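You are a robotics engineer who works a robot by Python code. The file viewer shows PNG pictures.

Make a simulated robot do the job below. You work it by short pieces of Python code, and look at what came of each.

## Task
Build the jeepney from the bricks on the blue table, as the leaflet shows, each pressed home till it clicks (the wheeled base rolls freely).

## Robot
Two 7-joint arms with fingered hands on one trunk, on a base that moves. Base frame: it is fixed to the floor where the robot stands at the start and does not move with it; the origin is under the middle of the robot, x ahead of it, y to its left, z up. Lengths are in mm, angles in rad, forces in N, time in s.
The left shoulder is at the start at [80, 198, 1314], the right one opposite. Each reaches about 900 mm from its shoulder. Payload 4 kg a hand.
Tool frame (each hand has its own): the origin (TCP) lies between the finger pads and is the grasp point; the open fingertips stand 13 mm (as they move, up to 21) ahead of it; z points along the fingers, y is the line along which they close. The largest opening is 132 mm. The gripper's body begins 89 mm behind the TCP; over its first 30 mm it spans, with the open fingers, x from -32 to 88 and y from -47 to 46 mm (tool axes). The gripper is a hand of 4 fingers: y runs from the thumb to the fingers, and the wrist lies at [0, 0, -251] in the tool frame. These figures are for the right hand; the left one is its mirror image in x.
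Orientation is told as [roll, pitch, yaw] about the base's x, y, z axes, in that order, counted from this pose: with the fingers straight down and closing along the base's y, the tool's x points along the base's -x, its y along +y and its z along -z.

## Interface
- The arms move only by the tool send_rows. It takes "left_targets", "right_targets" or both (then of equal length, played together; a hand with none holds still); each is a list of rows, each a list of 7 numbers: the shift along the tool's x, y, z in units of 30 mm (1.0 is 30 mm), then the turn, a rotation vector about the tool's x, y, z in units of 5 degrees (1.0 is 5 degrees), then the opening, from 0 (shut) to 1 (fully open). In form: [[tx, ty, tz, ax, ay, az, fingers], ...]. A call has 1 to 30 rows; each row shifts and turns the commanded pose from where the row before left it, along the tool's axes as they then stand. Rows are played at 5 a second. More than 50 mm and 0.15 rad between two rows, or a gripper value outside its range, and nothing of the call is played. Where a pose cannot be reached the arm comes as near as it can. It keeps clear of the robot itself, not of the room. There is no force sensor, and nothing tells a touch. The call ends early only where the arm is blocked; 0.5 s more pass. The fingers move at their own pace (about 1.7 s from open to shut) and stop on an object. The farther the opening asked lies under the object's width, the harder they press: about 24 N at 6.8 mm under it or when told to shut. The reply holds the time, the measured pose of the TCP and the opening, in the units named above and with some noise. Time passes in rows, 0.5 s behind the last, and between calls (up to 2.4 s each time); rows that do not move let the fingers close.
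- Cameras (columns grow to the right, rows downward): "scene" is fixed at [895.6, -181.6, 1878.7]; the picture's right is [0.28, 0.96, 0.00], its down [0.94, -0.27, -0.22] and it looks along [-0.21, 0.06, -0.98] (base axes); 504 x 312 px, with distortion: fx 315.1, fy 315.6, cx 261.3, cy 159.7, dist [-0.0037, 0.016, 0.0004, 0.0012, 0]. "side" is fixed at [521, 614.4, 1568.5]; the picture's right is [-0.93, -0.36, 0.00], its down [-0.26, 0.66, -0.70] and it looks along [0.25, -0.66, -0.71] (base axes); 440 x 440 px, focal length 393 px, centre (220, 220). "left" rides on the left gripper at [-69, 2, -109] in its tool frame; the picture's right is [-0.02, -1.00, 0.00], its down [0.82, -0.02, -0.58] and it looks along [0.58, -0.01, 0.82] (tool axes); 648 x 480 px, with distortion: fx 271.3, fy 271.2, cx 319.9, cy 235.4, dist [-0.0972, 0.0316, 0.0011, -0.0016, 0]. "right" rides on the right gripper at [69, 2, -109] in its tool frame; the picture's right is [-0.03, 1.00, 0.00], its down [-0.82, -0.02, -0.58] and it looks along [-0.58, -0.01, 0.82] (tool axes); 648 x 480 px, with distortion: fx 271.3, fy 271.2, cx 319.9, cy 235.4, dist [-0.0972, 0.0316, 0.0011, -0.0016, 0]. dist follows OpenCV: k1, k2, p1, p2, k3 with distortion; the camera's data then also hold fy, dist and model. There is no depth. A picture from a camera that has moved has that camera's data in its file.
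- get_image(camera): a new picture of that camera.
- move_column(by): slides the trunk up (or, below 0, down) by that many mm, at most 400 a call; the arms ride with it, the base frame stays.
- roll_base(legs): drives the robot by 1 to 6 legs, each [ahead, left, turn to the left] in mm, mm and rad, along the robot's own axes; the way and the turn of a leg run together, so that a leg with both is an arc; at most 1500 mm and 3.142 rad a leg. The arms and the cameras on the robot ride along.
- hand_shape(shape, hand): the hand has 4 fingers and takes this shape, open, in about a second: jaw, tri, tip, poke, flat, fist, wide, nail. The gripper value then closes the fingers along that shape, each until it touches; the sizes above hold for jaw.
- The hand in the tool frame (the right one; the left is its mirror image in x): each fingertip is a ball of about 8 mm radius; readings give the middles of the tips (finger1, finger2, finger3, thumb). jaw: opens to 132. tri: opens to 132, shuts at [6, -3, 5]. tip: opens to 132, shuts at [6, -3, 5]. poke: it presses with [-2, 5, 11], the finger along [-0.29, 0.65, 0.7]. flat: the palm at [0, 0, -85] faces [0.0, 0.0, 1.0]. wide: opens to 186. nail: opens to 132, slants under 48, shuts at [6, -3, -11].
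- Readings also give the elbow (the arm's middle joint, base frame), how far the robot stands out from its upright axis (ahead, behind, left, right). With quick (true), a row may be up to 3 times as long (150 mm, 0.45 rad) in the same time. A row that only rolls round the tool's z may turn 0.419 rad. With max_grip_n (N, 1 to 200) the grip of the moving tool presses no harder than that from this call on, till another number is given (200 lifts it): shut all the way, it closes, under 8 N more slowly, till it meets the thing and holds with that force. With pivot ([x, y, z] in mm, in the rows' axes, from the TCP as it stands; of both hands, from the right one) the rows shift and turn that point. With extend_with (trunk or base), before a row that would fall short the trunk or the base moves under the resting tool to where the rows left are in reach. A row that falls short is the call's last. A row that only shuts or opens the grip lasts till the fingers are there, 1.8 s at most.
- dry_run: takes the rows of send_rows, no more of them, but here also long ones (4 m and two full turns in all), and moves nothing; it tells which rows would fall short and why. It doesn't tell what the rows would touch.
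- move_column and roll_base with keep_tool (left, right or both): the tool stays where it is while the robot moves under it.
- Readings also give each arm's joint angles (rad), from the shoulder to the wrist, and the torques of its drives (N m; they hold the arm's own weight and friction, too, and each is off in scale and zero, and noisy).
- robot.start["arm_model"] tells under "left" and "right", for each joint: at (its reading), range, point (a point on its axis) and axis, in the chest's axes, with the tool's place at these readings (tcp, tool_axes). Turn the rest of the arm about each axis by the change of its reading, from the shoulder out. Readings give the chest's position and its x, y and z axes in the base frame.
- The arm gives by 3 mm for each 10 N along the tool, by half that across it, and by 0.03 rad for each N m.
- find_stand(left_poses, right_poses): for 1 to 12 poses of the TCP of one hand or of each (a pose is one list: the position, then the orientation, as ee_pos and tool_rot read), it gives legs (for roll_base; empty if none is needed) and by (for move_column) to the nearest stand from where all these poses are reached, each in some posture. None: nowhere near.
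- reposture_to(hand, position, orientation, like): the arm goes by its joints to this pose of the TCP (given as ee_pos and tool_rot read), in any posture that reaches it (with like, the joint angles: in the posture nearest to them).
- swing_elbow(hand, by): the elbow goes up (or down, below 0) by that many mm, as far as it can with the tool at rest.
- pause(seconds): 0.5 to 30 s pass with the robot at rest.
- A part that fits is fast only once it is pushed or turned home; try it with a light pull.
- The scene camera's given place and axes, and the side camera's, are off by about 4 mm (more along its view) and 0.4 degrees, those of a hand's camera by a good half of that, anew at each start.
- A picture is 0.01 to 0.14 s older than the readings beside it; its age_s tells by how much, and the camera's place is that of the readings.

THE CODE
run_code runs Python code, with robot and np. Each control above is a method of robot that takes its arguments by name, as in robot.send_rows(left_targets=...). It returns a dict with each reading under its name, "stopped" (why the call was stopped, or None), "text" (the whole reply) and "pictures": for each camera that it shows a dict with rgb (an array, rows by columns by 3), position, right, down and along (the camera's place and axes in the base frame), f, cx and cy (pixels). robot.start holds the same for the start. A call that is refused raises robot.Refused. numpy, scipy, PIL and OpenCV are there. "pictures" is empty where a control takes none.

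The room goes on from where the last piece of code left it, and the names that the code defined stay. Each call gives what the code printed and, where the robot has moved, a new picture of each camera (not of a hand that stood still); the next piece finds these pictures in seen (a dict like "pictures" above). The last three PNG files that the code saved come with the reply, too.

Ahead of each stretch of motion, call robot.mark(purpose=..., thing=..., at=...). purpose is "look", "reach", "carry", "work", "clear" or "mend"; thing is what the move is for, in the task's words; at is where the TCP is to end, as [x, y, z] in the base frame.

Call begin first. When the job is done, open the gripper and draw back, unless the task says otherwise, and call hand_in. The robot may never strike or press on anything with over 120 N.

Request:
begin()

```text
The code runs in /workdir/runs/start0.
clock: 0.0
left_ee_pos: [357.9, 149.7, 968.5]
left_tool_rot: [0.001, -0.001, 0.002]
left_gripper_width: 132.2
left_shape: jaw
left_fingertips: [[-18.3, 73.3, 5.3], [18.3, 74.2, 4.6], [17.6, -74.2, 4.8], [-17.6, -74.8, 4.9]]
left_joint angles: [-0.168, -0.986, 1.66, 1.372, 1.908, 2.796, -2.637]
left_joint torques: [0.62, 2.66, 13.16, 8.47, 0.01, -0.08, -0.1]
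left_elbow: [72.6, 198.4, 1114.0]
right_ee_pos: [367.7, -124.3, 968.6]
right_tool_rot: [0.002, -0.001, 0.0]
right_gripper_width: 131.7
right_shape: jaw
right_fingertips: [[18.1, 73.9, 4.4], [-18.2, 73.9, 5.5], [-18.1, -74.8, 4.8], [17.9, -73.8, 5.1]]
right_joint angles: [-0.25, -0.895, 1.641, 1.311, 1.869, 2.836, 0.548]
right_joint torques: [-0.39, 4.86, 11.97, 6.75, 0.09, 0.09, 0.04]
right_elbow: [88.9, -193.4, 1111.6]
trunk travel left (down, up): [-724.0, 116.0]
robot x, y, heading: [-0.0, 0.7, -0.002]
stands out: [453.0, 275.0, 282.0, 296.0]
chest position: [2.1, -0.3, 1314.7]
chest axes: [[1.0, 0.0, -0.0009], [0.0, 1.0, 0.0], [0.0009, 0.0, 1.0]]
at 0 s; pictures: scene, right, left, side
```

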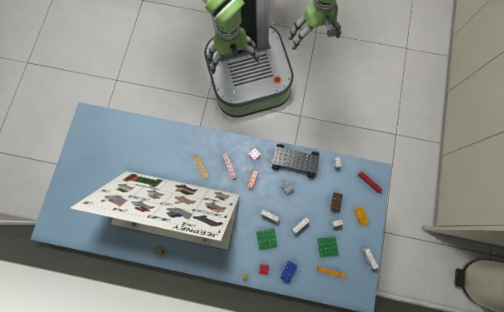

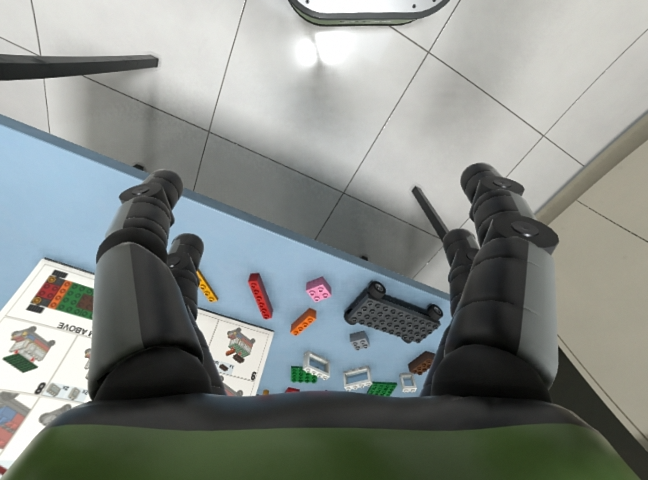

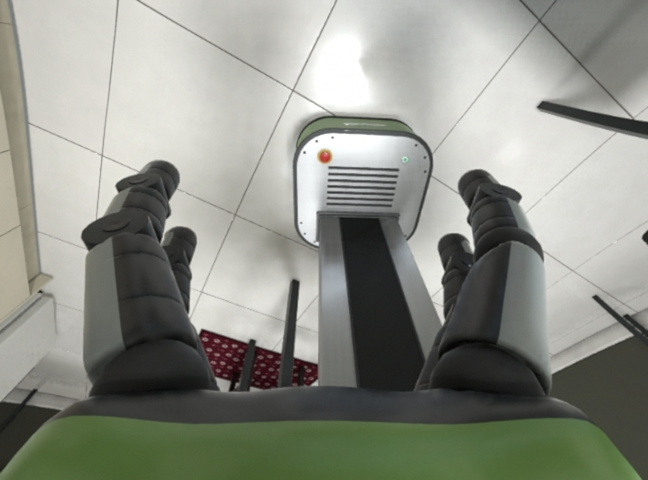

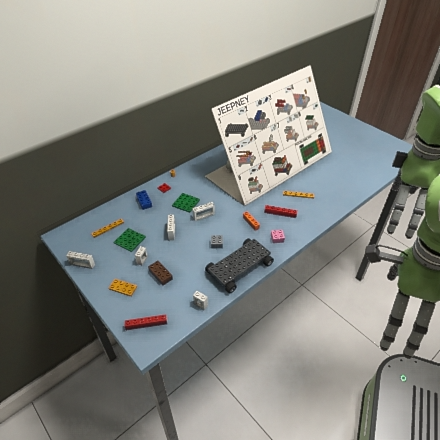

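```python
import cv2, pickle, os
from PIL import Image
print(robot.start.keys())
P=robot.start['pictures']
for k,v in P.items():
    print(k,{a:(b if a!='rgb' else b.shape) for a,b in v.items()})
print(robot.start['arm_model'])
def up(img,box,s,name):
    x0,y0,x1,y1=box
    c=img[y0:y1,x0:x1]
    c=cv2.resize(c,None,fx=s,fy=s,interpolation=cv2.INTER_CUBIC)
    Image.fromarray(c).save(name)
up(P['side']['rgb'],(200,55,345,215),7,'a.png')
up(P['side']['rgb'],(50,150,330,345),5,'b.png')
up(P['scene']['rgb'],(170,130,400,300),6,'c.png')
print(os.getcwd())
```

```text
dict_keys(['stopped', 'text', 'clock', 'left_ee_pos', 'left_tool_rot', 'left_gripper_width', 'left_shape', 'left_fingertips', 'left_joint angles', 'left_joint torques', 'left_elbow', 'right_ee_pos', 'right_tool_rot', 'right_gripper_width', 'right_shape', 'right_fingertips', 'right_joint angles', 'right_joint torques', 'right_elbow', 'trunk travel left (down, up)', 'robot x, y, heading', 'stands out', 'chest position', 'chest axes', 'pictures', 'arm_model'])
scene {'position': array([ 895.6, -181.6, 1878.7]), 'right': array([0.2807, 0.9598, 0.    ]), 'down': array([ 0.9363, -0.2738, -0.2199]), 'along': array([-0.2111,  0.0617, -0.9755]), 'f': 315.1, 'cx': 261.3, 'cy': 159.7, 'fy': 315.6, 'dist': array([-0.0037,  0.016 ,  0.0004,  0.0012,  0.    ]), 'model': 'radial', 'age_s': 0.03, 'rgb': (312, 504, 3)}
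right {'position': array([ 298.4, -122.2, 1078.2]), 'right': array([0.0262, 0.9997, 0.0022]), 'down': array([ 0.8164, -0.0227,  0.577 ]), 'along': array([ 0.5769, -0.0134, -0.8167]), 'f': 271.3, 'cx': 319.9, 'cy': 235.4, 'fy': 271.2, 'dist': array([-0.0972,  0.0316,  0.0011, -0.0016,  0.    ]), 'model': 'radial', 'age_s': 0.018, 'rgb': (480, 648, 3)}
left {'position': array([ 424.3,  151.5, 1078.3]), 'right': array([ 2.670e-02, -9.997e-01,  1.000e-04]), 'down': array([-0.8157, -0.0218,  0.578 ]), 'along': array([-0.5778, -0.0155, -0.8161]), 'f': 271.3, 'cx': 319.9, 'cy': 235.4, 'fy': 271.2, 'dist': array([-0.0972,  0.0316,  0.0011, -0.0016,  0.    ]), 'model': 'radial', 'age_s': 0.014, 'rgb': (480, 648, 3)}
side {'position': array([ 521. ,  614.4, 1568.5]), 'right': array([-0.9335, -0.3587,  0.    ]), 'down': array([-0.2553,  0.6644, -0.7024]), 'along': array([ 0.2519, -0.6557, -0.7118]), 'f': 392.8, 'cx': 220.0, 'cy': 220.0, 'age_s': 0.017, 'rgb': (440, 440, 3)}
{'left': {'at': [-0.1672, -0.98576, 1.65998, 1.37113, 1.90782, 2.79619, -2.63719], 'range': [[-1.8675, 1.8675], [-1.15192, 2.16421], [-0.45379, 1.65806], [0.03491, 2.56563], [-2.86234, 2.86234], [-2.86234, 2.86234], [-3.00197, 3.00197]], 'point': [[78.8, 197.5, 100.3], [78.9, 197.5, 0.2], [-59.1, 220.8, -92.6], [72.1, 198.7, -201.2], [174.0, 181.5, -188.6], [355.9, 150.7, -93.6], [356.0, 150.6, -163.6]], 'axis': [[-0.0009, 0.0, 1.0], [-0.1664, -0.9861, -0.0002], [-0.1664, -0.9861, -0.0002], [-0.1664, -0.9861, -0.0002], [-0.8767, 0.1481, -0.4577], [-0.7597, 0.4185, 0.4977], [-0.0024, 0.0015, 1.0]], 'slides': [False, False, False, False, False, False, False], 'tcp': [356.5, 150.4, -345.0], 'tool_axes': [[-1.0, -0.001, -0.0024], [-0.001, 1.0, -0.0015], [0.0024, -0.0015, -1.0]]}, 'right': {'at': [-0.24941, -0.895, 1.64009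, 1.30987, 1.86907, 2.83686, 0.54768], 'range': [[-1.8675, 1.8675], [-1.15192, 2.16421], [-0.45379, 1.65806], [0.03491, 2.56563], [-2.86234, 2.86234], [-2.86234, 2.86234], [-3.00197, 3.00197]], 'point': [[78.8, -197.6, 100.2], [78.9, -197.6, 0.2], [-48.0, -229.9, -105.0], [88.1, -195.3, -203.9], [188.1, -169.8, -190.2], [365.9, -124.5, -93.5], [366.0, -124.4, -163.5]], 'axis': [[0.0009, 0.0, -1.0], [0.2468, -0.9691, 0.0002], [0.2468, -0.9691, 0.0002], [0.2468, -0.9691, 0.0002], [0.8573, 0.2184, 0.4662], [0.74, 0.4509, -0.4991], [0.0012, 0.0005, -1.0]], 'slides': [False, False, False, False, False, False, False], 'tcp': [366.2, -124.4, -344.8], 'tool_axes': [[-1.0, 0.0002, -0.0012], [0.0002, 1.0, 0.0005], [0.0012, 0.0005, -1.0]]}}
/workdir/runs/start0
at 0 s; pictures: a.png, b.png, c.png
```

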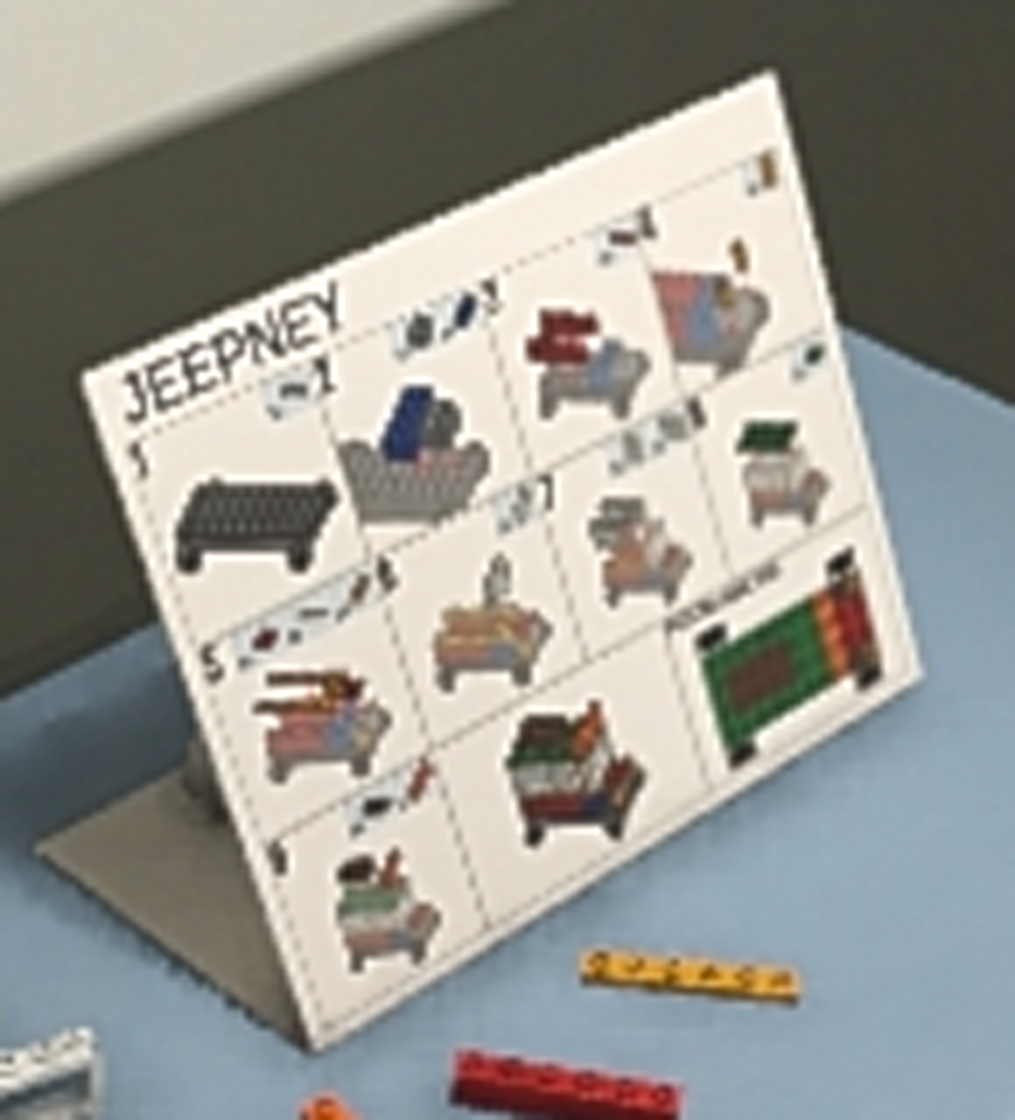

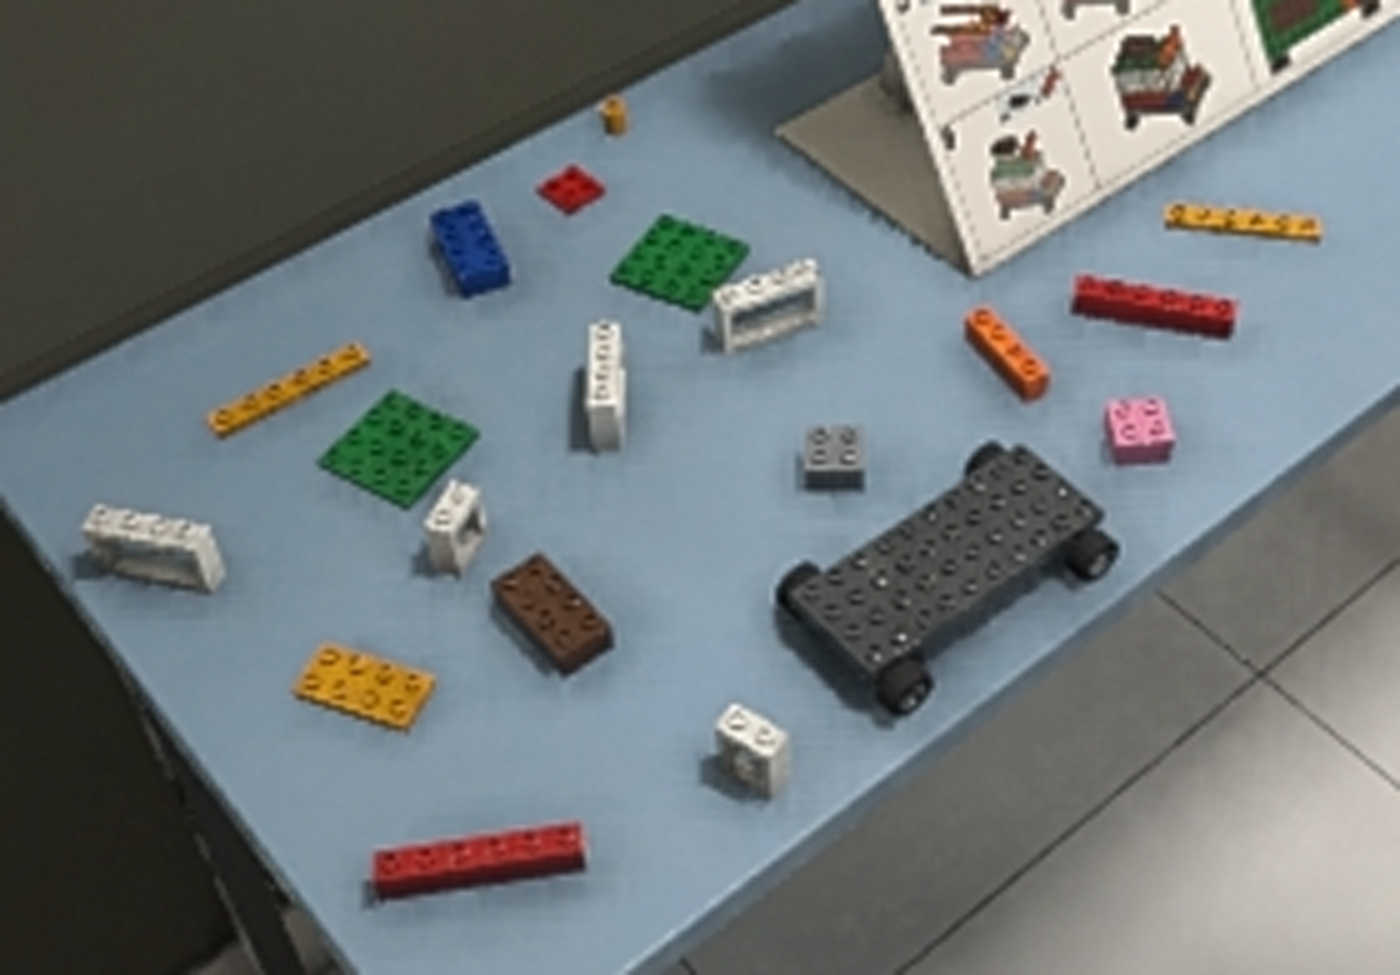

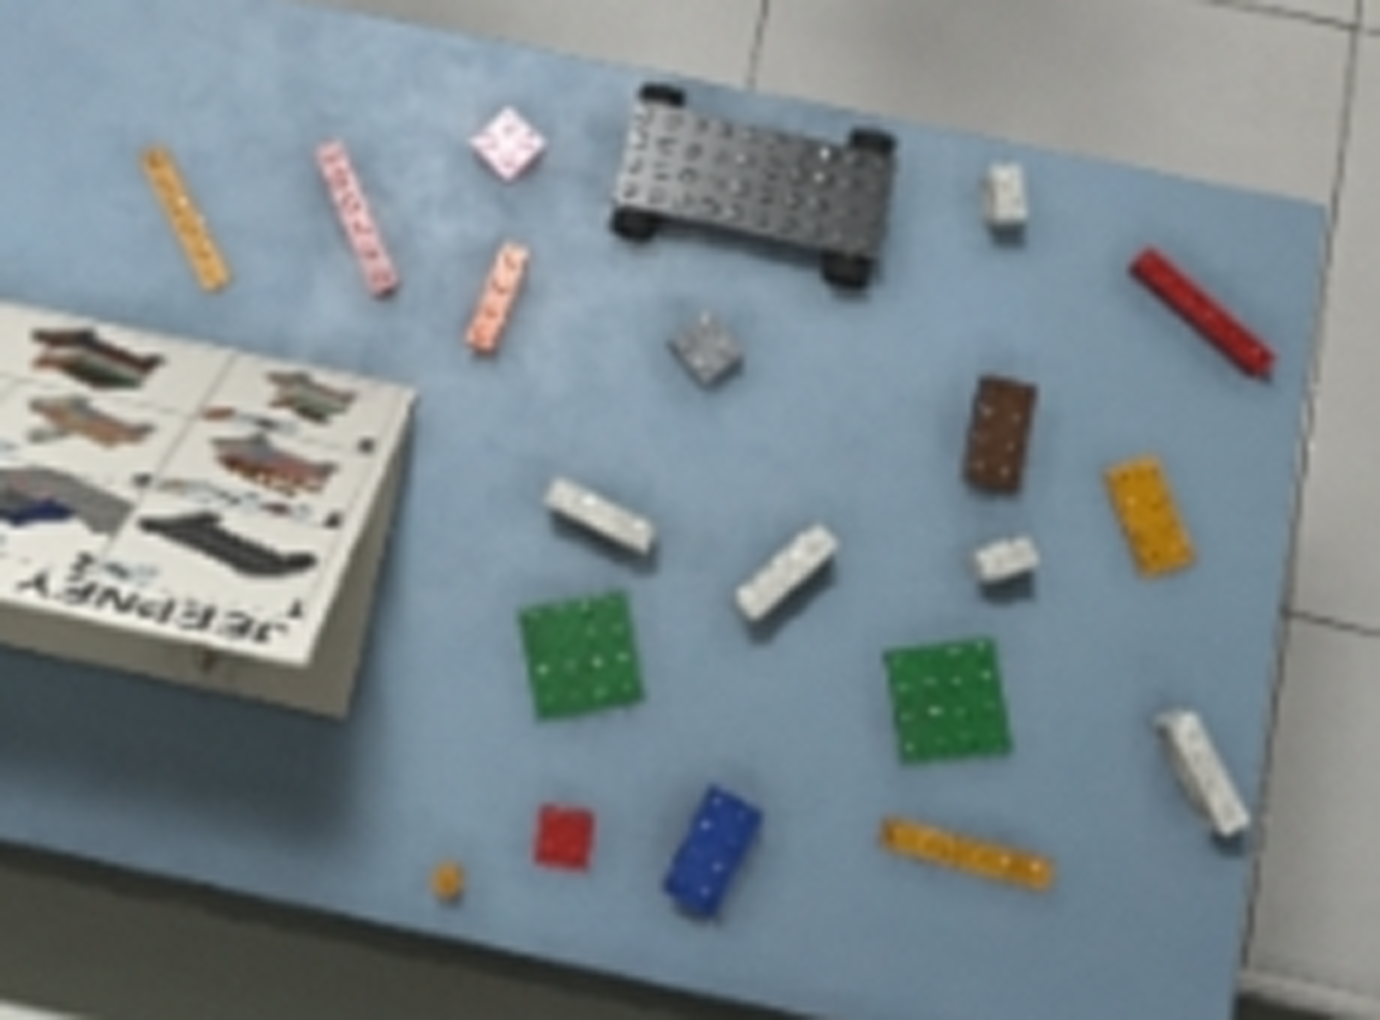

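```python
from scipy.spatial.transform import Rotation as Rot
from scipy.optimize import least_squares
def camK(c):
    return np.array([[c['f'],0,c['cx']],[0,c.get('fy',c['f']),c['cy']],[0,0,1.]]), np.array(c.get('dist',np.zeros(5)),float)
def camR(c):
    return np.array([c['right'],c['down'],c['along']],float)
def ray(c,uv):
    K,d=camK(c)
    uv=np.array(uv,float).reshape(-1,1,2)
    n=cv2.undistortPointsIter(uv,K,d,None,None,(3,50,1e-9)).reshape(-1,2)
    v=np.c_[n,np.ones(len(n))]@camR(c)
    return v/np.linalg.norm(v,axis=1,keepdims=True)
def proj(c,p):
    K,d=camK(c)
    q=(np.array(p,float).reshape(-1,3)-c['position'])@camR(c).T
    return cv2.projectPoints(q,np.zeros(3),np.zeros(3),K,d)[0].reshape(-1,2)
def onz(c,uv,z):
    v=ray(c,uv); t=(z-c['position'][2])/v[:,2]
    return c['position']+v*t[:,None]
def tri(obs):
    A=np.zeros((3,3));b=np.zeros(3)
    for c,uv in obs:
        v=ray(c,uv)[0];M=np.eye(3)-np.outer(v,v);A+=M;b+=M@c['position']
    p=np.linalg.solve(A,b)
    return p,[float(np.linalg.norm(proj(c,p)[0]-uv)) for c,uv in obs]
def grab(cam,n=6):
    acc=[];cs=[]
    for i in range(n):
        r=robot.get_image(camera=cam); c=r['pictures'][cam]; acc.append(c['rgb'].astype(float)); cs.append(c)
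    c=dict(cs[-1]); c['rgb']=np.mean(acc,0).round().astype(np.uint8)
    for k in ['position','right','down','along']: c[k]=np.mean([x[k] for x in cs],0)
    return c
S0=grab('scene'); D0=grab('side'); R0=grab('right')
sc=lambda x,y:(170+(x+.5)/6-.5,130+(y+.5)/6-.5)
sd=lambda x,y:(50+(x+.5)/5-.5,150+(y+.5)/5-.5)
pairs={'redplate':((565,837),(572,188)),'green1':((582,655),(680,260)),'green2':((948,700),(399,447)),'y24':((1150,516),(365,685)),'y16a':((968,853),(289,388)),'y16b':((186,218),(1243,219)),'pink':((508,143),(1139,418)),'grey':((706,348),(834,446)),'base':((755,183),(948,555)),'brown':((1000,433),(552,603)),'red':((1202,312),(480,850)),'leafc':((414,392),(975,273))}
for k,(a,b) in pairs.items():
    p,e=tri([(S0,sc(*a)),(D0,sd(*b))]);print(k,p.round(1),np.round(e,2))
for k,a,b in [('TL',(221,241),(211.5,108)),('TR',(70,208),(310.5,64.5)),('BL',(239,195),(245,205)),('BR',(126,171),(332,151))]:
    p,e=tri([(S0,a),(D0,b)]);print(k,p.round(1),np.round(e,2))
for k,a,b in [('c1',(391,164),(142,372)),('c2',(375,312),(41,236))]:
    p,e=tri([(S0,a),(D0,b)]);print(k,p.round(1),np.round(e,2))
up(R0['rgb'],(0,240,460,480),3,'a.png')
print(robot.get_image(camera='side')['text'])
```

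```text
redplate [1022.3 -207.4  756.7] [1.19 1.27]
green1 [ 929.8 -169.8  758. ] [1.22 1.39]
green2 [1012.2   24.4  756.9] [1.21 1.48]
y24 [946.5 170.6 758.9] [1.04 1.44]
y16a [1093.6    8.   757.3] [1.17 1.36]
y16b [ 618.4 -326.9  761.2] [1.21 1.48]
pink [ 632.1 -128.   775.2] [1.33 1.8 ]
grey [782.4 -50.3 772.4] [1.19 1.56]
base [697.7   5.8 781.6] [1.19 1.7 ]
brown [877.3  99.6 771.2] [1.16 1.59]
red [843.4 237.4 771.7] [1.11 1.7 ]
leafc [ 758.  -222.4  759.5] [1.31 1.59]
TL [ 892.2 -291.1 1015.9] [0.59 0.6 ]
TR [ 694.4 -661.5 1017.1] [0.93 0.83]
BL [ 757.4 -221.5  756.9] [1.02 1.24]
BR [ 559.8 -590.7  759.9] [1.02 1.12]
c1 [801.2 341.3 750. ] [0.45 0.79]
c2 [1250.   104.5  757.4] [0.48 0.54]
taken
at 0 s; pictures: a.png
```

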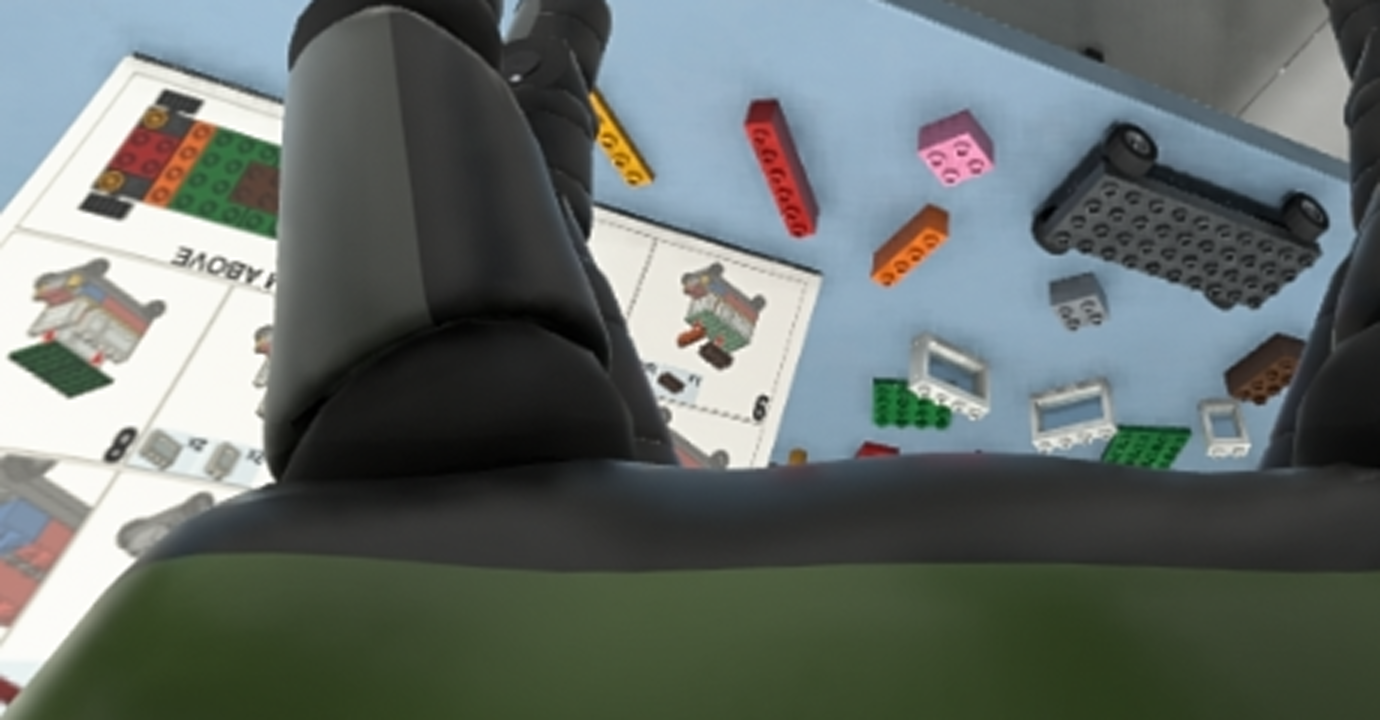

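```python
up(S0['rgb'],(60,160,260,290),6,'a.png')
for k,uv in {'c1':(391,164),'c2':(375,312),'c3':(78,102),'c4':(31,239),'lamp2':(160,250),'lamp1':(244.5,276.5)}.items():
    print(k,onz(S0,uv,752 if k[0]=='c' else 765).round(0))
AM=robot.start['arm_model']
def fk(h,q):
    m=AM[h]; R=np.eye(3); t=np.zeros(3); pts=[]; axs=[]
    for i in range(7):
        a=np.array(m['axis'][i]);a=a/np.linalg.norm(a);p=np.array(m['point'][i])
        pts.append(R@p+t); axs.append(R@a)
        Ri=Rot.from_rotvec(a*(q[i]-m['at'][i])).as_matrix()
        t=R@(p-Ri@p)+t; R=R@Ri
    return R@np.array(m['tcp'])+t, R@np.array(m['tool_axes']).T, np.array(pts), np.array(axs)
R00=np.diag([-1.,1,-1])
def rpy2R(r): return Rot.from_euler('xyz',r).as_matrix()@R00
def R2rpy(R): return Rot.from_matrix(R@R00.T).as_euler('xyz')
def ik(h,p,R,q0=None,margin=0.03):
    m=AM[h]; rg=np.array(m['range']); lo=rg[:,0]+margin; hi=rg[:,1]-margin
    q0=np.clip(np.array(m['at'] if q0 is None else q0),lo+1e-3,hi-1e-3)
    def f(q):
        a,B,_,_=fk(h,q)
        return np.r_[a-p,200*Rot.from_matrix(B@R.T).as_rotvec(),0.3*(q-q0)]
    s=least_squares(f,q0,bounds=(lo,hi),max_nfev=60)
    return s.x,np.linalg.norm(s.fun[:6])
for z in (-400,-450,-500,-550):
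    print(z,[(r,round(ik('right',np.array([79+r,-198,z]),rpy2R([0,0,0]))[1])) for r in (120,160,200,240,280,400,500,550,600,630,660)])
import inspect
print([a for a in dir(robot) if not a.startswith('_')])
```

```text
c1 [[800. 339. 752.]]
c2 [[1251.  105.  752.]]
c3 [[ 238. -720.  752.]]
c4 [[ 697. -955.  752.]]
lamp2 [[ 860. -531.  765.]]
lamp1 [[1022. -277.  765.]]
-400 [(120, 0), (160, 0), (200, 0), (240, 0), (280, 0), (400, 0), (500, 0), (550, 0), (600, 0), (630, 0), (660, 19)]
-450 [(120, 0), (160, 0), (200, 0), (240, 0), (280, 0), (400, 0), (500, 0), (550, 0), (600, 0), (630, 9), (660, 28)]
-500 [(120, 0), (160, 0), (200, 0), (240, 0), (280, 0), (400, 0), (500, 0), (550, 0), (600, 2), (630, 20), (660, 39)]
-550 [(120, 0), (160, 0), (200, 0), (240, 0), (280, 0), (400, 0), (500, 0), (550, 0), (600, 16), (630, 34), (660, 53)]
['Refused', 'start']
at 0 s; pictures: a.png
```

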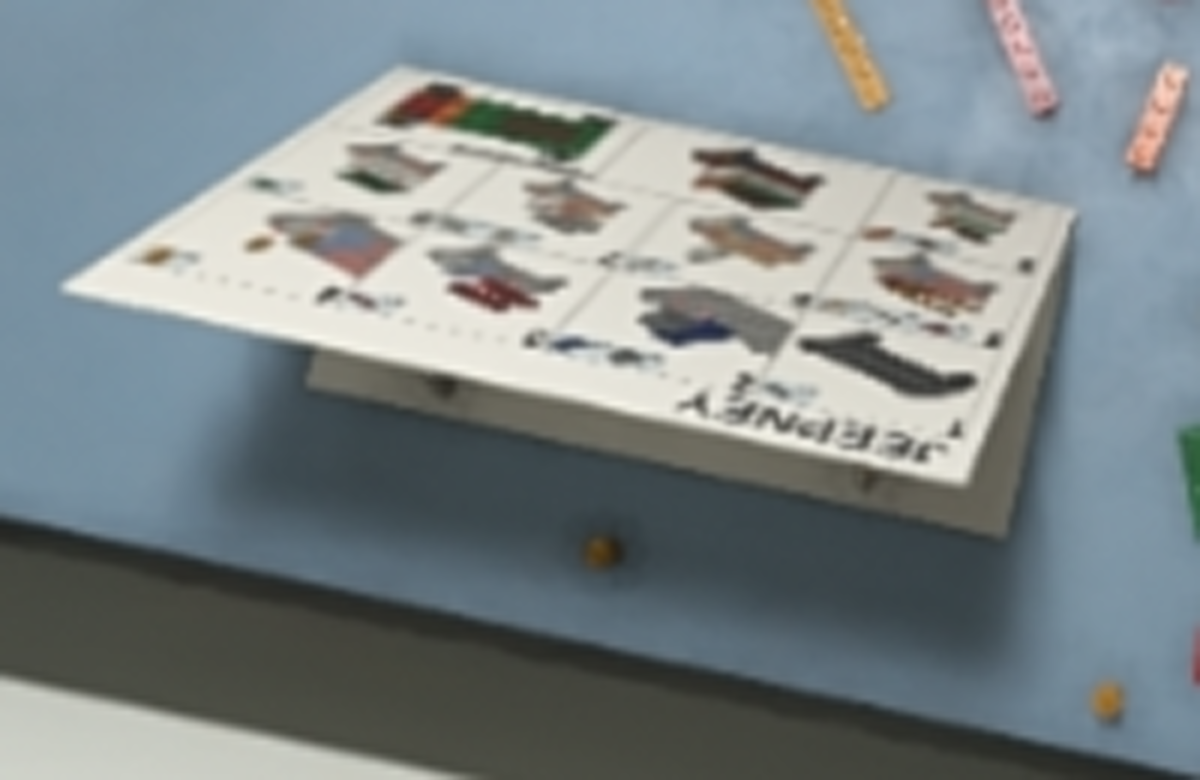

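```python
TH=-0.488
C1=np.array([800.,339,0]); RT=Rot.from_euler('z',TH).as_matrix()
def toT(p): return (np.array(p,float)-C1)@RT
def fromT(p): return np.array(p,float)@RT.T+C1
for k,(a,b) in pairs.items():
    p,e=tri([(S0,sc(*a)),(D0,sd(*b))]);print(k,toT(p).round(0))
for k,uv in {'c2':(375,312),'c3':(78,102),'c4':(31,239),'lamp2':(160,250),'lamp1':(244.5,276.5),'footL':(227.3,248.7),'footR':(110.5,224)}.items():
    print(k,toT(onz(S0,uv,752 if k[0]!='l' else 765)).round(0))
up(S0['rgb'],(0,0,504,312),3,'a.png')
up(D0['rgb'],(0,0,440,440),3,'b.png')
print('floor-wall',toT(onz(S0,[(0,218),(35,223),(380,293),(455,310)],0)).round(0))
for a,b in [((0,259),(0,185)),((250,308),(200,93))]:
    pass
print(toT([0,0,0]))
# wall colour boundary as seen by both cameras, for candidate wall distances
for c,uvs in ((S0,[(0,259),(120,283),(250,309)]),(D0,[(0,184),(180,101),(370,14)])):
    v=ray(c,uvs)@RT; o=toT(c['position'])
    for nw in (520,540,560,600):
        print(nw,(o+v*((nw-o[0])/v[:,0])[:,None]).round(0).tolist())
```

```text
redplate [ 453. -378.  757.]
green1 [ 353. -389.  758.]
green2 [ 335. -178.  757.]
y24 [208. -80. 759.]
y16a [ 414. -155.  757.]
y16b [ 152. -673.  761.]
pink [  71. -491.  775.]
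grey [ 167. -352.  772.]
base [  66. -342.  782.]
brown [ 181. -175.  771.]
red [ 86. -69. 772.]
leafc [ 226. -516.  759.]
c2 [[508.   5. 752.]]
c3 [[    0. -1199.   752.]]
c4 [[  516. -1191.   752.]]
lamp2 [[ 461. -740.  765.]]
lamp1 [[ 485. -440.  765.]]
footL [[ 411. -518.  752.]]
footR [[ 413. -938.  752.]]
floor-wall [[  564. -1928.     0.]
 [  551. -1720.     0.]
 [  524.   300.     0.]
 [  526.   711.     0.]]
[-547.67424035 -674.51755089    0.        ]
520 [[520.0, -1021.0, 1080.0], [520.0, -729.0, 1061.0], [520.0, -405.0, 1030.0]]
540 [[540.0, -1084.0, 996.0], [540.0, -761.0, 975.0], [540.0, -403.0, 942.0]]
560 [[560.0, -1147.0, 913.0], [560.0, -794.0, 890.0], [560.0, -402.0, 853.0]]
600 [[600.0, -1274.0, 746.0], [600.0, -860.0, 719.0], [600.0, -400.0, 676.0]]
520 [[520.0, 36.0, 956.0], [520.0, -508.0, 980.0], [520.0, -1475.0, 1020.0]]
540 [[540.0, 34.0, 942.0], [540.0, -521.0, 967.0], [540.0, -1510.0, 1008.0]]
560 [[560.0, 32.0, 929.0], [560.0, -535.0, 954.0], [560.0, -1546.0, 996.0]]
600 [[600.0, 29.0, 901.0], [600.0, -563.0, 928.0], [600.0, -1617.0, 971.0]]
at 0 s; pictures: a.png, b.png
```

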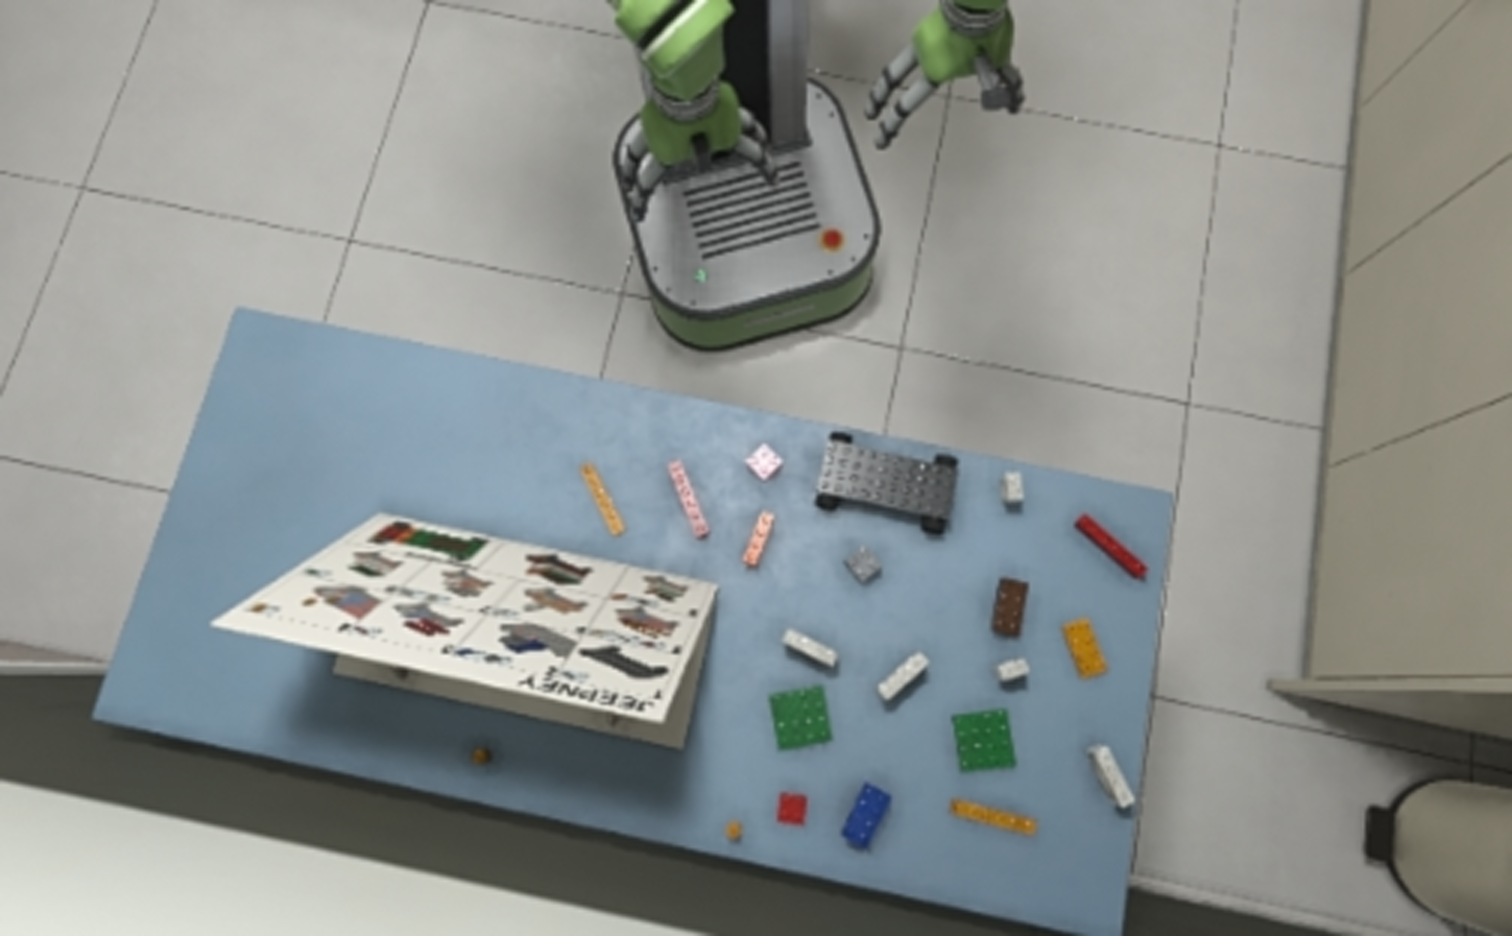

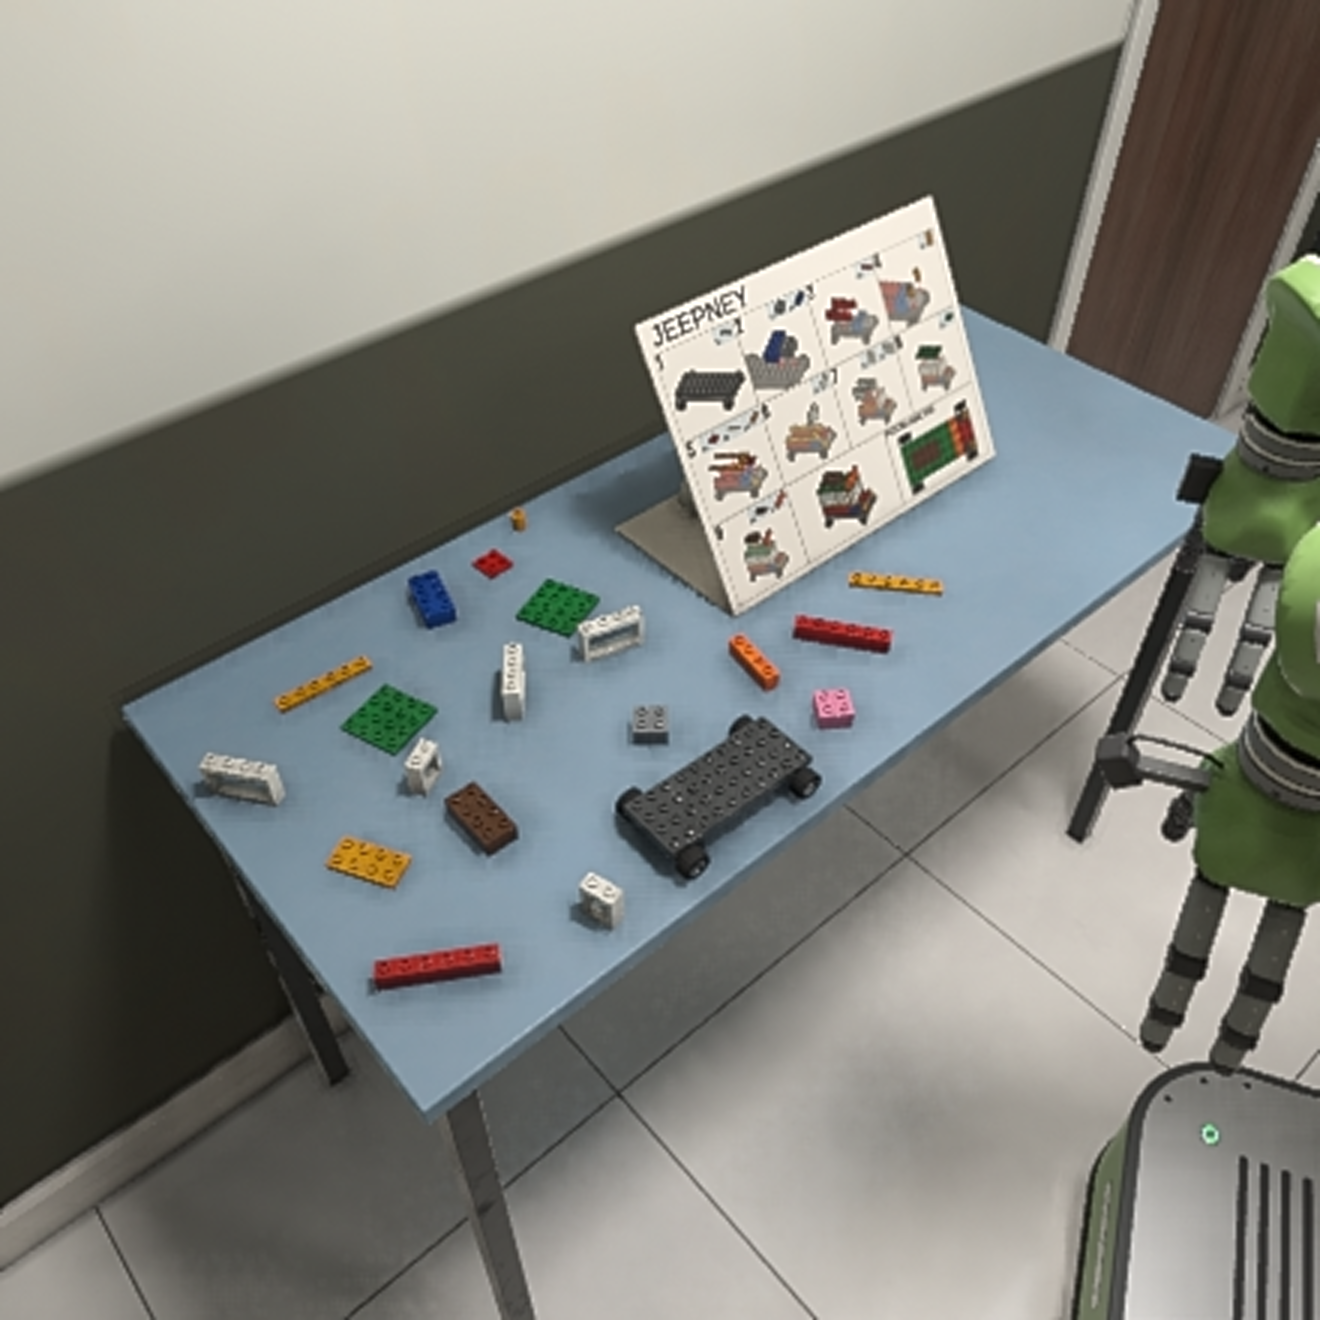

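```python
ST={'r':robot.start}
CMD={}
def meas(h,r=None):
    r=r or ST['r']; return np.array(r[h+'_ee_pos'],float), rpy2R(r[h+'_tool_rot'])
def sync(r,hands=('left','right')):
    ST['r']=r
    for h in hands:
        p,R=meas(h,r); CMD[h]=[p,R,CMD[h][2] if h in CMD else 1.0]
sync(robot.start)
def yawT(R): return np.degrees(R2rpy(RT.T@R))
def RTy(yaw,pitch=0,roll=0):
    # orientation given in the table frame (degrees): yaw first, then lean about table axes
    return RT@Rot.from_euler('xy',np.radians([roll,pitch])).as_matrix()@Rot.from_euler('z',np.radians(yaw)).as_matrix()@R00
def show(r=None,hands=('left','right')):
    r=r or ST['r']
    print('t',r['clock'],'stopped',r['stopped'])
    for h in hands:
        p,R=meas(h,r)
        print(h,'T',toT(p).round(1),'rpyT',yawT(R).round(2),'w',r[h+'_gripper_width'],'dev',(RT.T@(p-CMD[h][0])).round(1),np.degrees(RT.T@Rot.from_matrix(R@CMD[h][1].T).as_rotvec()).round(2),'q',r[h+'_joint angles'])
def leg_to(n,l,head=TH):
    x,y,h=ST['r']['robot x, y, heading']
    d=Rot.from_euler('z',-h).as_matrix()[:2,:2]@(fromT([n,l,0])[:2]-[x,y]); w=head-h
    if abs(w)>1e-3:
        M=np.array([[np.sin(w),-(1-np.cos(w))],[1-np.cos(w),np.sin(w)]])/w; d=np.linalg.solve(M,d)
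    return [float(d[0]),float(d[1]),float(w)]
cs=[robot.get_image(camera='right')['pictures']['right'] for i in range(5)]
print([c['position'] for c in cs]); print(robot.get_image(camera='right').keys())
leg=leg_to(-300,-560); print(leg)
robot.mark(purpose='look',thing='leaflet',at=fromT([68,-684,968]).tolist())
r=robot.roll_base(legs=[leg]); sync(r); show(); print(r['robot x, y, heading'],toT(r['robot x, y, heading'][:2]+[0]))
```

```text
[array([ 298.4, -122.2, 1078.2]), array([ 298.4, -122.2, 1078.2]), array([ 298.4, -122.2, 1078.2]), array([ 298.4, -122.2, 1078.2]), array([ 298.4, -122.2, 1078.2])]
dict_keys(['stopped', 'text', 'taken', 'pictures'])
[270.77920575585716, 51.38391226249316, -0.486]
t 2.6 stopped None
left T [  60.  -410.5  968.3] rpyT [-0.11  0.11  0.06] w 132.2 dev [0. 0. 0.] [0. 0. 0.] q [-0.168, -0.986, 1.66, 1.37, 1.908, 2.796, -2.637]
right T [  69.7 -683.6  968.3] rpyT [0.   0.29 0.  ] w 131.7 dev [0. 0. 0.] [0. 0. 0.] q [-0.25, -0.894, 1.641, 1.307, 1.868, 2.838, 0.548]
[276.0, -12.7, -0.489] [-297.93654752 -556.32967174    0.        ]
at 3 s; pictures: scene, right, left, side
```

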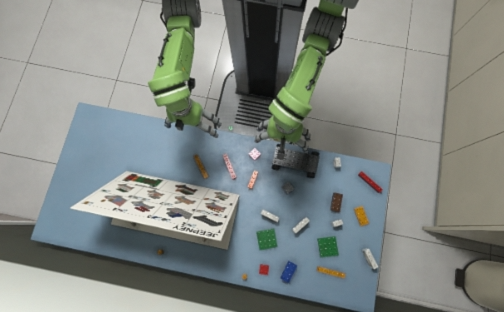

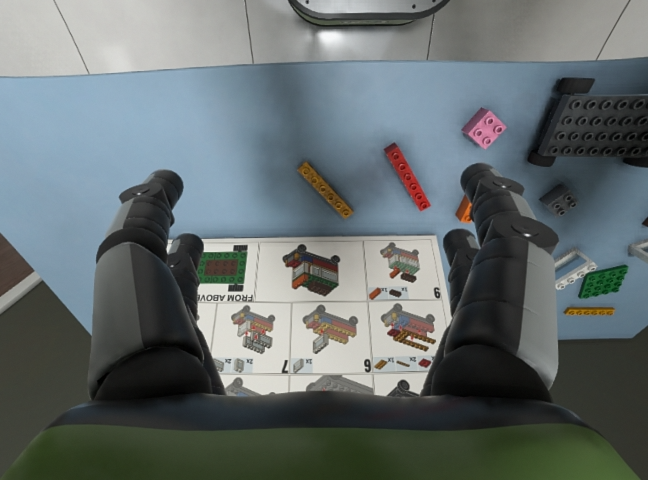

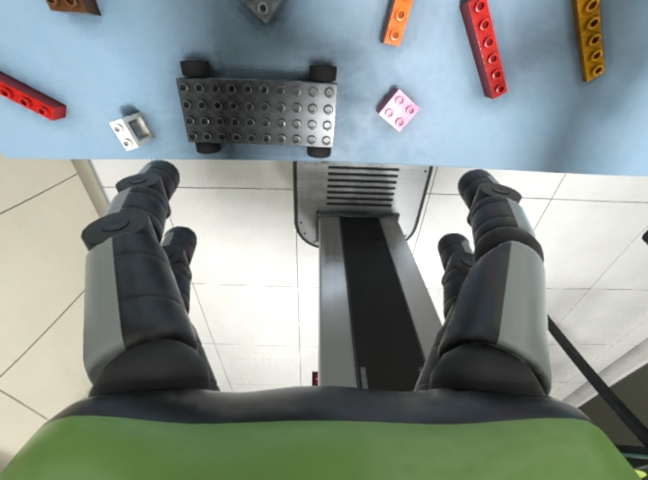

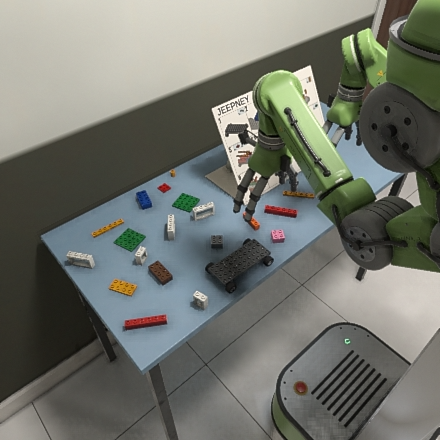

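```python
from scipy.spatial.transform import Slerp
def rows_from(h,poses):
    p,R,g=CMD[h]; rows=[]
    for (p2,R2,g2) in poses:
        t=R.T@(p2-p)/30; a=np.degrees(Rot.from_matrix(R.T@R2).as_rotvec())/5
        rows.append([*map(float,t),*map(float,a),float(np.clip(g2,0,1))]); p,R=p2,R2
    return rows
def path(h,wps,v=42,w=0.135,blend=35,ease=True,n=None):
    """wps: list of (pos(base), R or None, grip or None); rounded corners, eased ends"""
    p,R,g=CMD[h]; Ps=[p];Rs=[R];Gs=[g]
    for (a,B,c) in wps:
        Ps.append(np.array(a,float));Rs.append(Rs[-1] if B is None else B);Gs.append(Gs[-1] if c is None else c)
    Ps=np.array(Ps)
    d=[max(np.linalg.norm(Ps[i+1]-Ps[i])/v,Rot.from_matrix(Rs[i].T@Rs[i+1]).magnitude()/w,1e-3) for i in range(len(Ps)-1)]
    s=np.r_[0,np.cumsum(d)]; sl=Slerp(s,Rot.from_matrix(Rs))
    def pos(u):
        q=np.array([np.interp(u,s,Ps[:,k]) for k in range(3)])
        for i in range(1,len(Ps)-1):
            b=min(blend/v,d[i-1]/2,d[i]/2)
            if abs(u-s[i])<b:
                a=Ps[i]+(Ps[i-1]-Ps[i])*b/d[i-1]; c=Ps[i]+(Ps[i+1]-Ps[i])*b/d[i]; t=(u-s[i]+b)/(2*b)
                q=(1-t)**2*a+2*t*(1-t)*Ps[i]+t*t*c
        return q
    N=n or max(1,int(np.ceil(s[-1]+(1.5 if ease and s[-1]>0.6 else 0))))
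    wt=np.ones(N)
    if ease and N>=3: wt[0]=0.55; wt[-1]=0.3; wt[-2]=0.7
    u=np.cumsum(wt)/wt.sum()*s[-1]; u[-1]=s[-1]
    return [(pos(x),sl(min(x,s[-1])).as_matrix(),np.interp(x,s,Gs)) for x in u]
LOG=[]
def play(L=None,Rr=None,**kw):
    seq={h:list(x) for h,x in (('left',L),('right',Rr)) if x}
    N=max(len(x) for x in seq.values())
    for h in seq: seq[h]+= [seq[h][-1]]*(N-len(seq[h]))
    for i in range(0,N,30):
        a={h+'_targets':rows_from(h,x[i:i+30]) for h,x in seq.items()}
        r=robot.send_rows(**a,**kw); ST['r']=r
        for h,x in seq.items(): CMD[h]=list(x[i:i+30][-1])
        LOG.append((r['clock'],{k:v for k,v in r.items() if k!='pictures'},{h:list(CMD[h]) for h in CMD}))
        if r['stopped']:
            print('STOPPED',r['text']); break
    return r
def go(h,poses,**kw): return play(L=poses,**kw) if h=='left' else play(Rr=poses,**kw)
def dry(h,poses):
    r=robot.dry_run(**{h+'_targets':rows_from(h,poses[:30])}); return r['text']
def pic(h): return robot.get_image(camera=h)['pictures'][h]
Rl=RTy(0,pitch=-24.6); print(RT.T@Rl)
ps=path('right',[(fromT([255,-845,930]),Rl,1)])
print(len(ps),dry('right',ps))
```

```text
[[-9.09236109e-01  1.59750809e-17  4.16280792e-01]
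 [ 8.64912327e-18  1.00000000e+00  3.72034143e-18]
 [-4.16280792e-01  0.00000000e+00 -9.09236109e-01]]
8 every row is in reach
right fingertips at the last pose, as now bent (base frame): [[649.0, -455.0, 919.0], [678.0, -470.0, 935.0], [609.0, -601.0, 934.0], [580.0, -585.0, 919.0]]
at 3 s; pictures: scene, side
```

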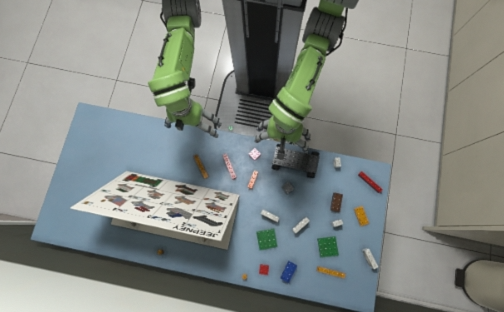

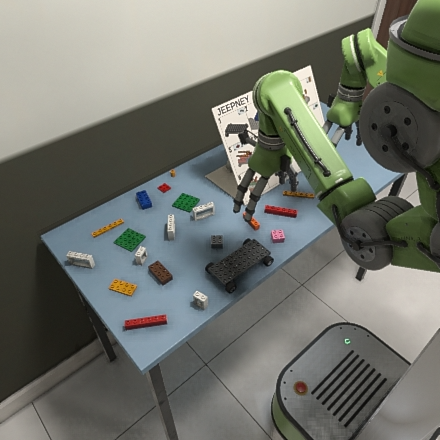

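```python
robot.mark(purpose='look',thing='leaflet',at=fromT([255,-845,930]).tolist())
r=go('right',ps); show(hands=['right'])
LF=[pic('right')]
def rect_leaf(c,l0,l1,s0,s1,k,name=None):
    ls=np.arange(l0,l1,-1/k); ss=np.arange(s1,s0,-1/k)
    Lg,Sg=np.meshgrid(ls,ss)
    pts=fromT(np.c_[226+0.503*Sg.ravel(),Lg.ravel(),757+0.864*Sg.ravel()])
    uv=projf(c,pts).astype(np.float32)
    im=cv2.remap(c['rgb'],uv[:,0].reshape(Lg.shape),uv[:,1].reshape(Lg.shape),cv2.INTER_LANCZOS4)
    if name: Image.fromarray(im).save(name)
    return im
def projf(c,p):
    K,d=camK(c); q=(np.array(p,float).reshape(-1,3)-c['position'])@camR(c).T
    x=q[:,0]/q[:,2];y=q[:,1]/q[:,2];r2=x*x+y*y;f=1+d[0]*r2+d[1]*r2*r2
    xd=x*f+2*d[2]*x*y+d[3]*(r2+2*x*x); yd=y*f+d[2]*(r2+2*y*y)+2*d[3]*x*y
    return np.c_[K[0,0]*xd+K[0,2],K[1,1]*yd+K[1,2]]
rect_leaf(LF[0],-725,-940,90,290,6,'a.png');rect_leaf(LF[0],-725,-940,0,110,6,'b.png');
```

```text
t 5.2 stopped None
right T [ 255.  -844.1  932.8] rpyT [  0.06 -24.75   0.06] w 131.7 dev [0.  0.9 2.8] [ 0.05 -0.15  0.08] q [0.232, -0.269, 0.97, 1.367, 2.569, 2.019, 0.695]
at 5 s; pictures: scene, right, side, a.png, b.png
```

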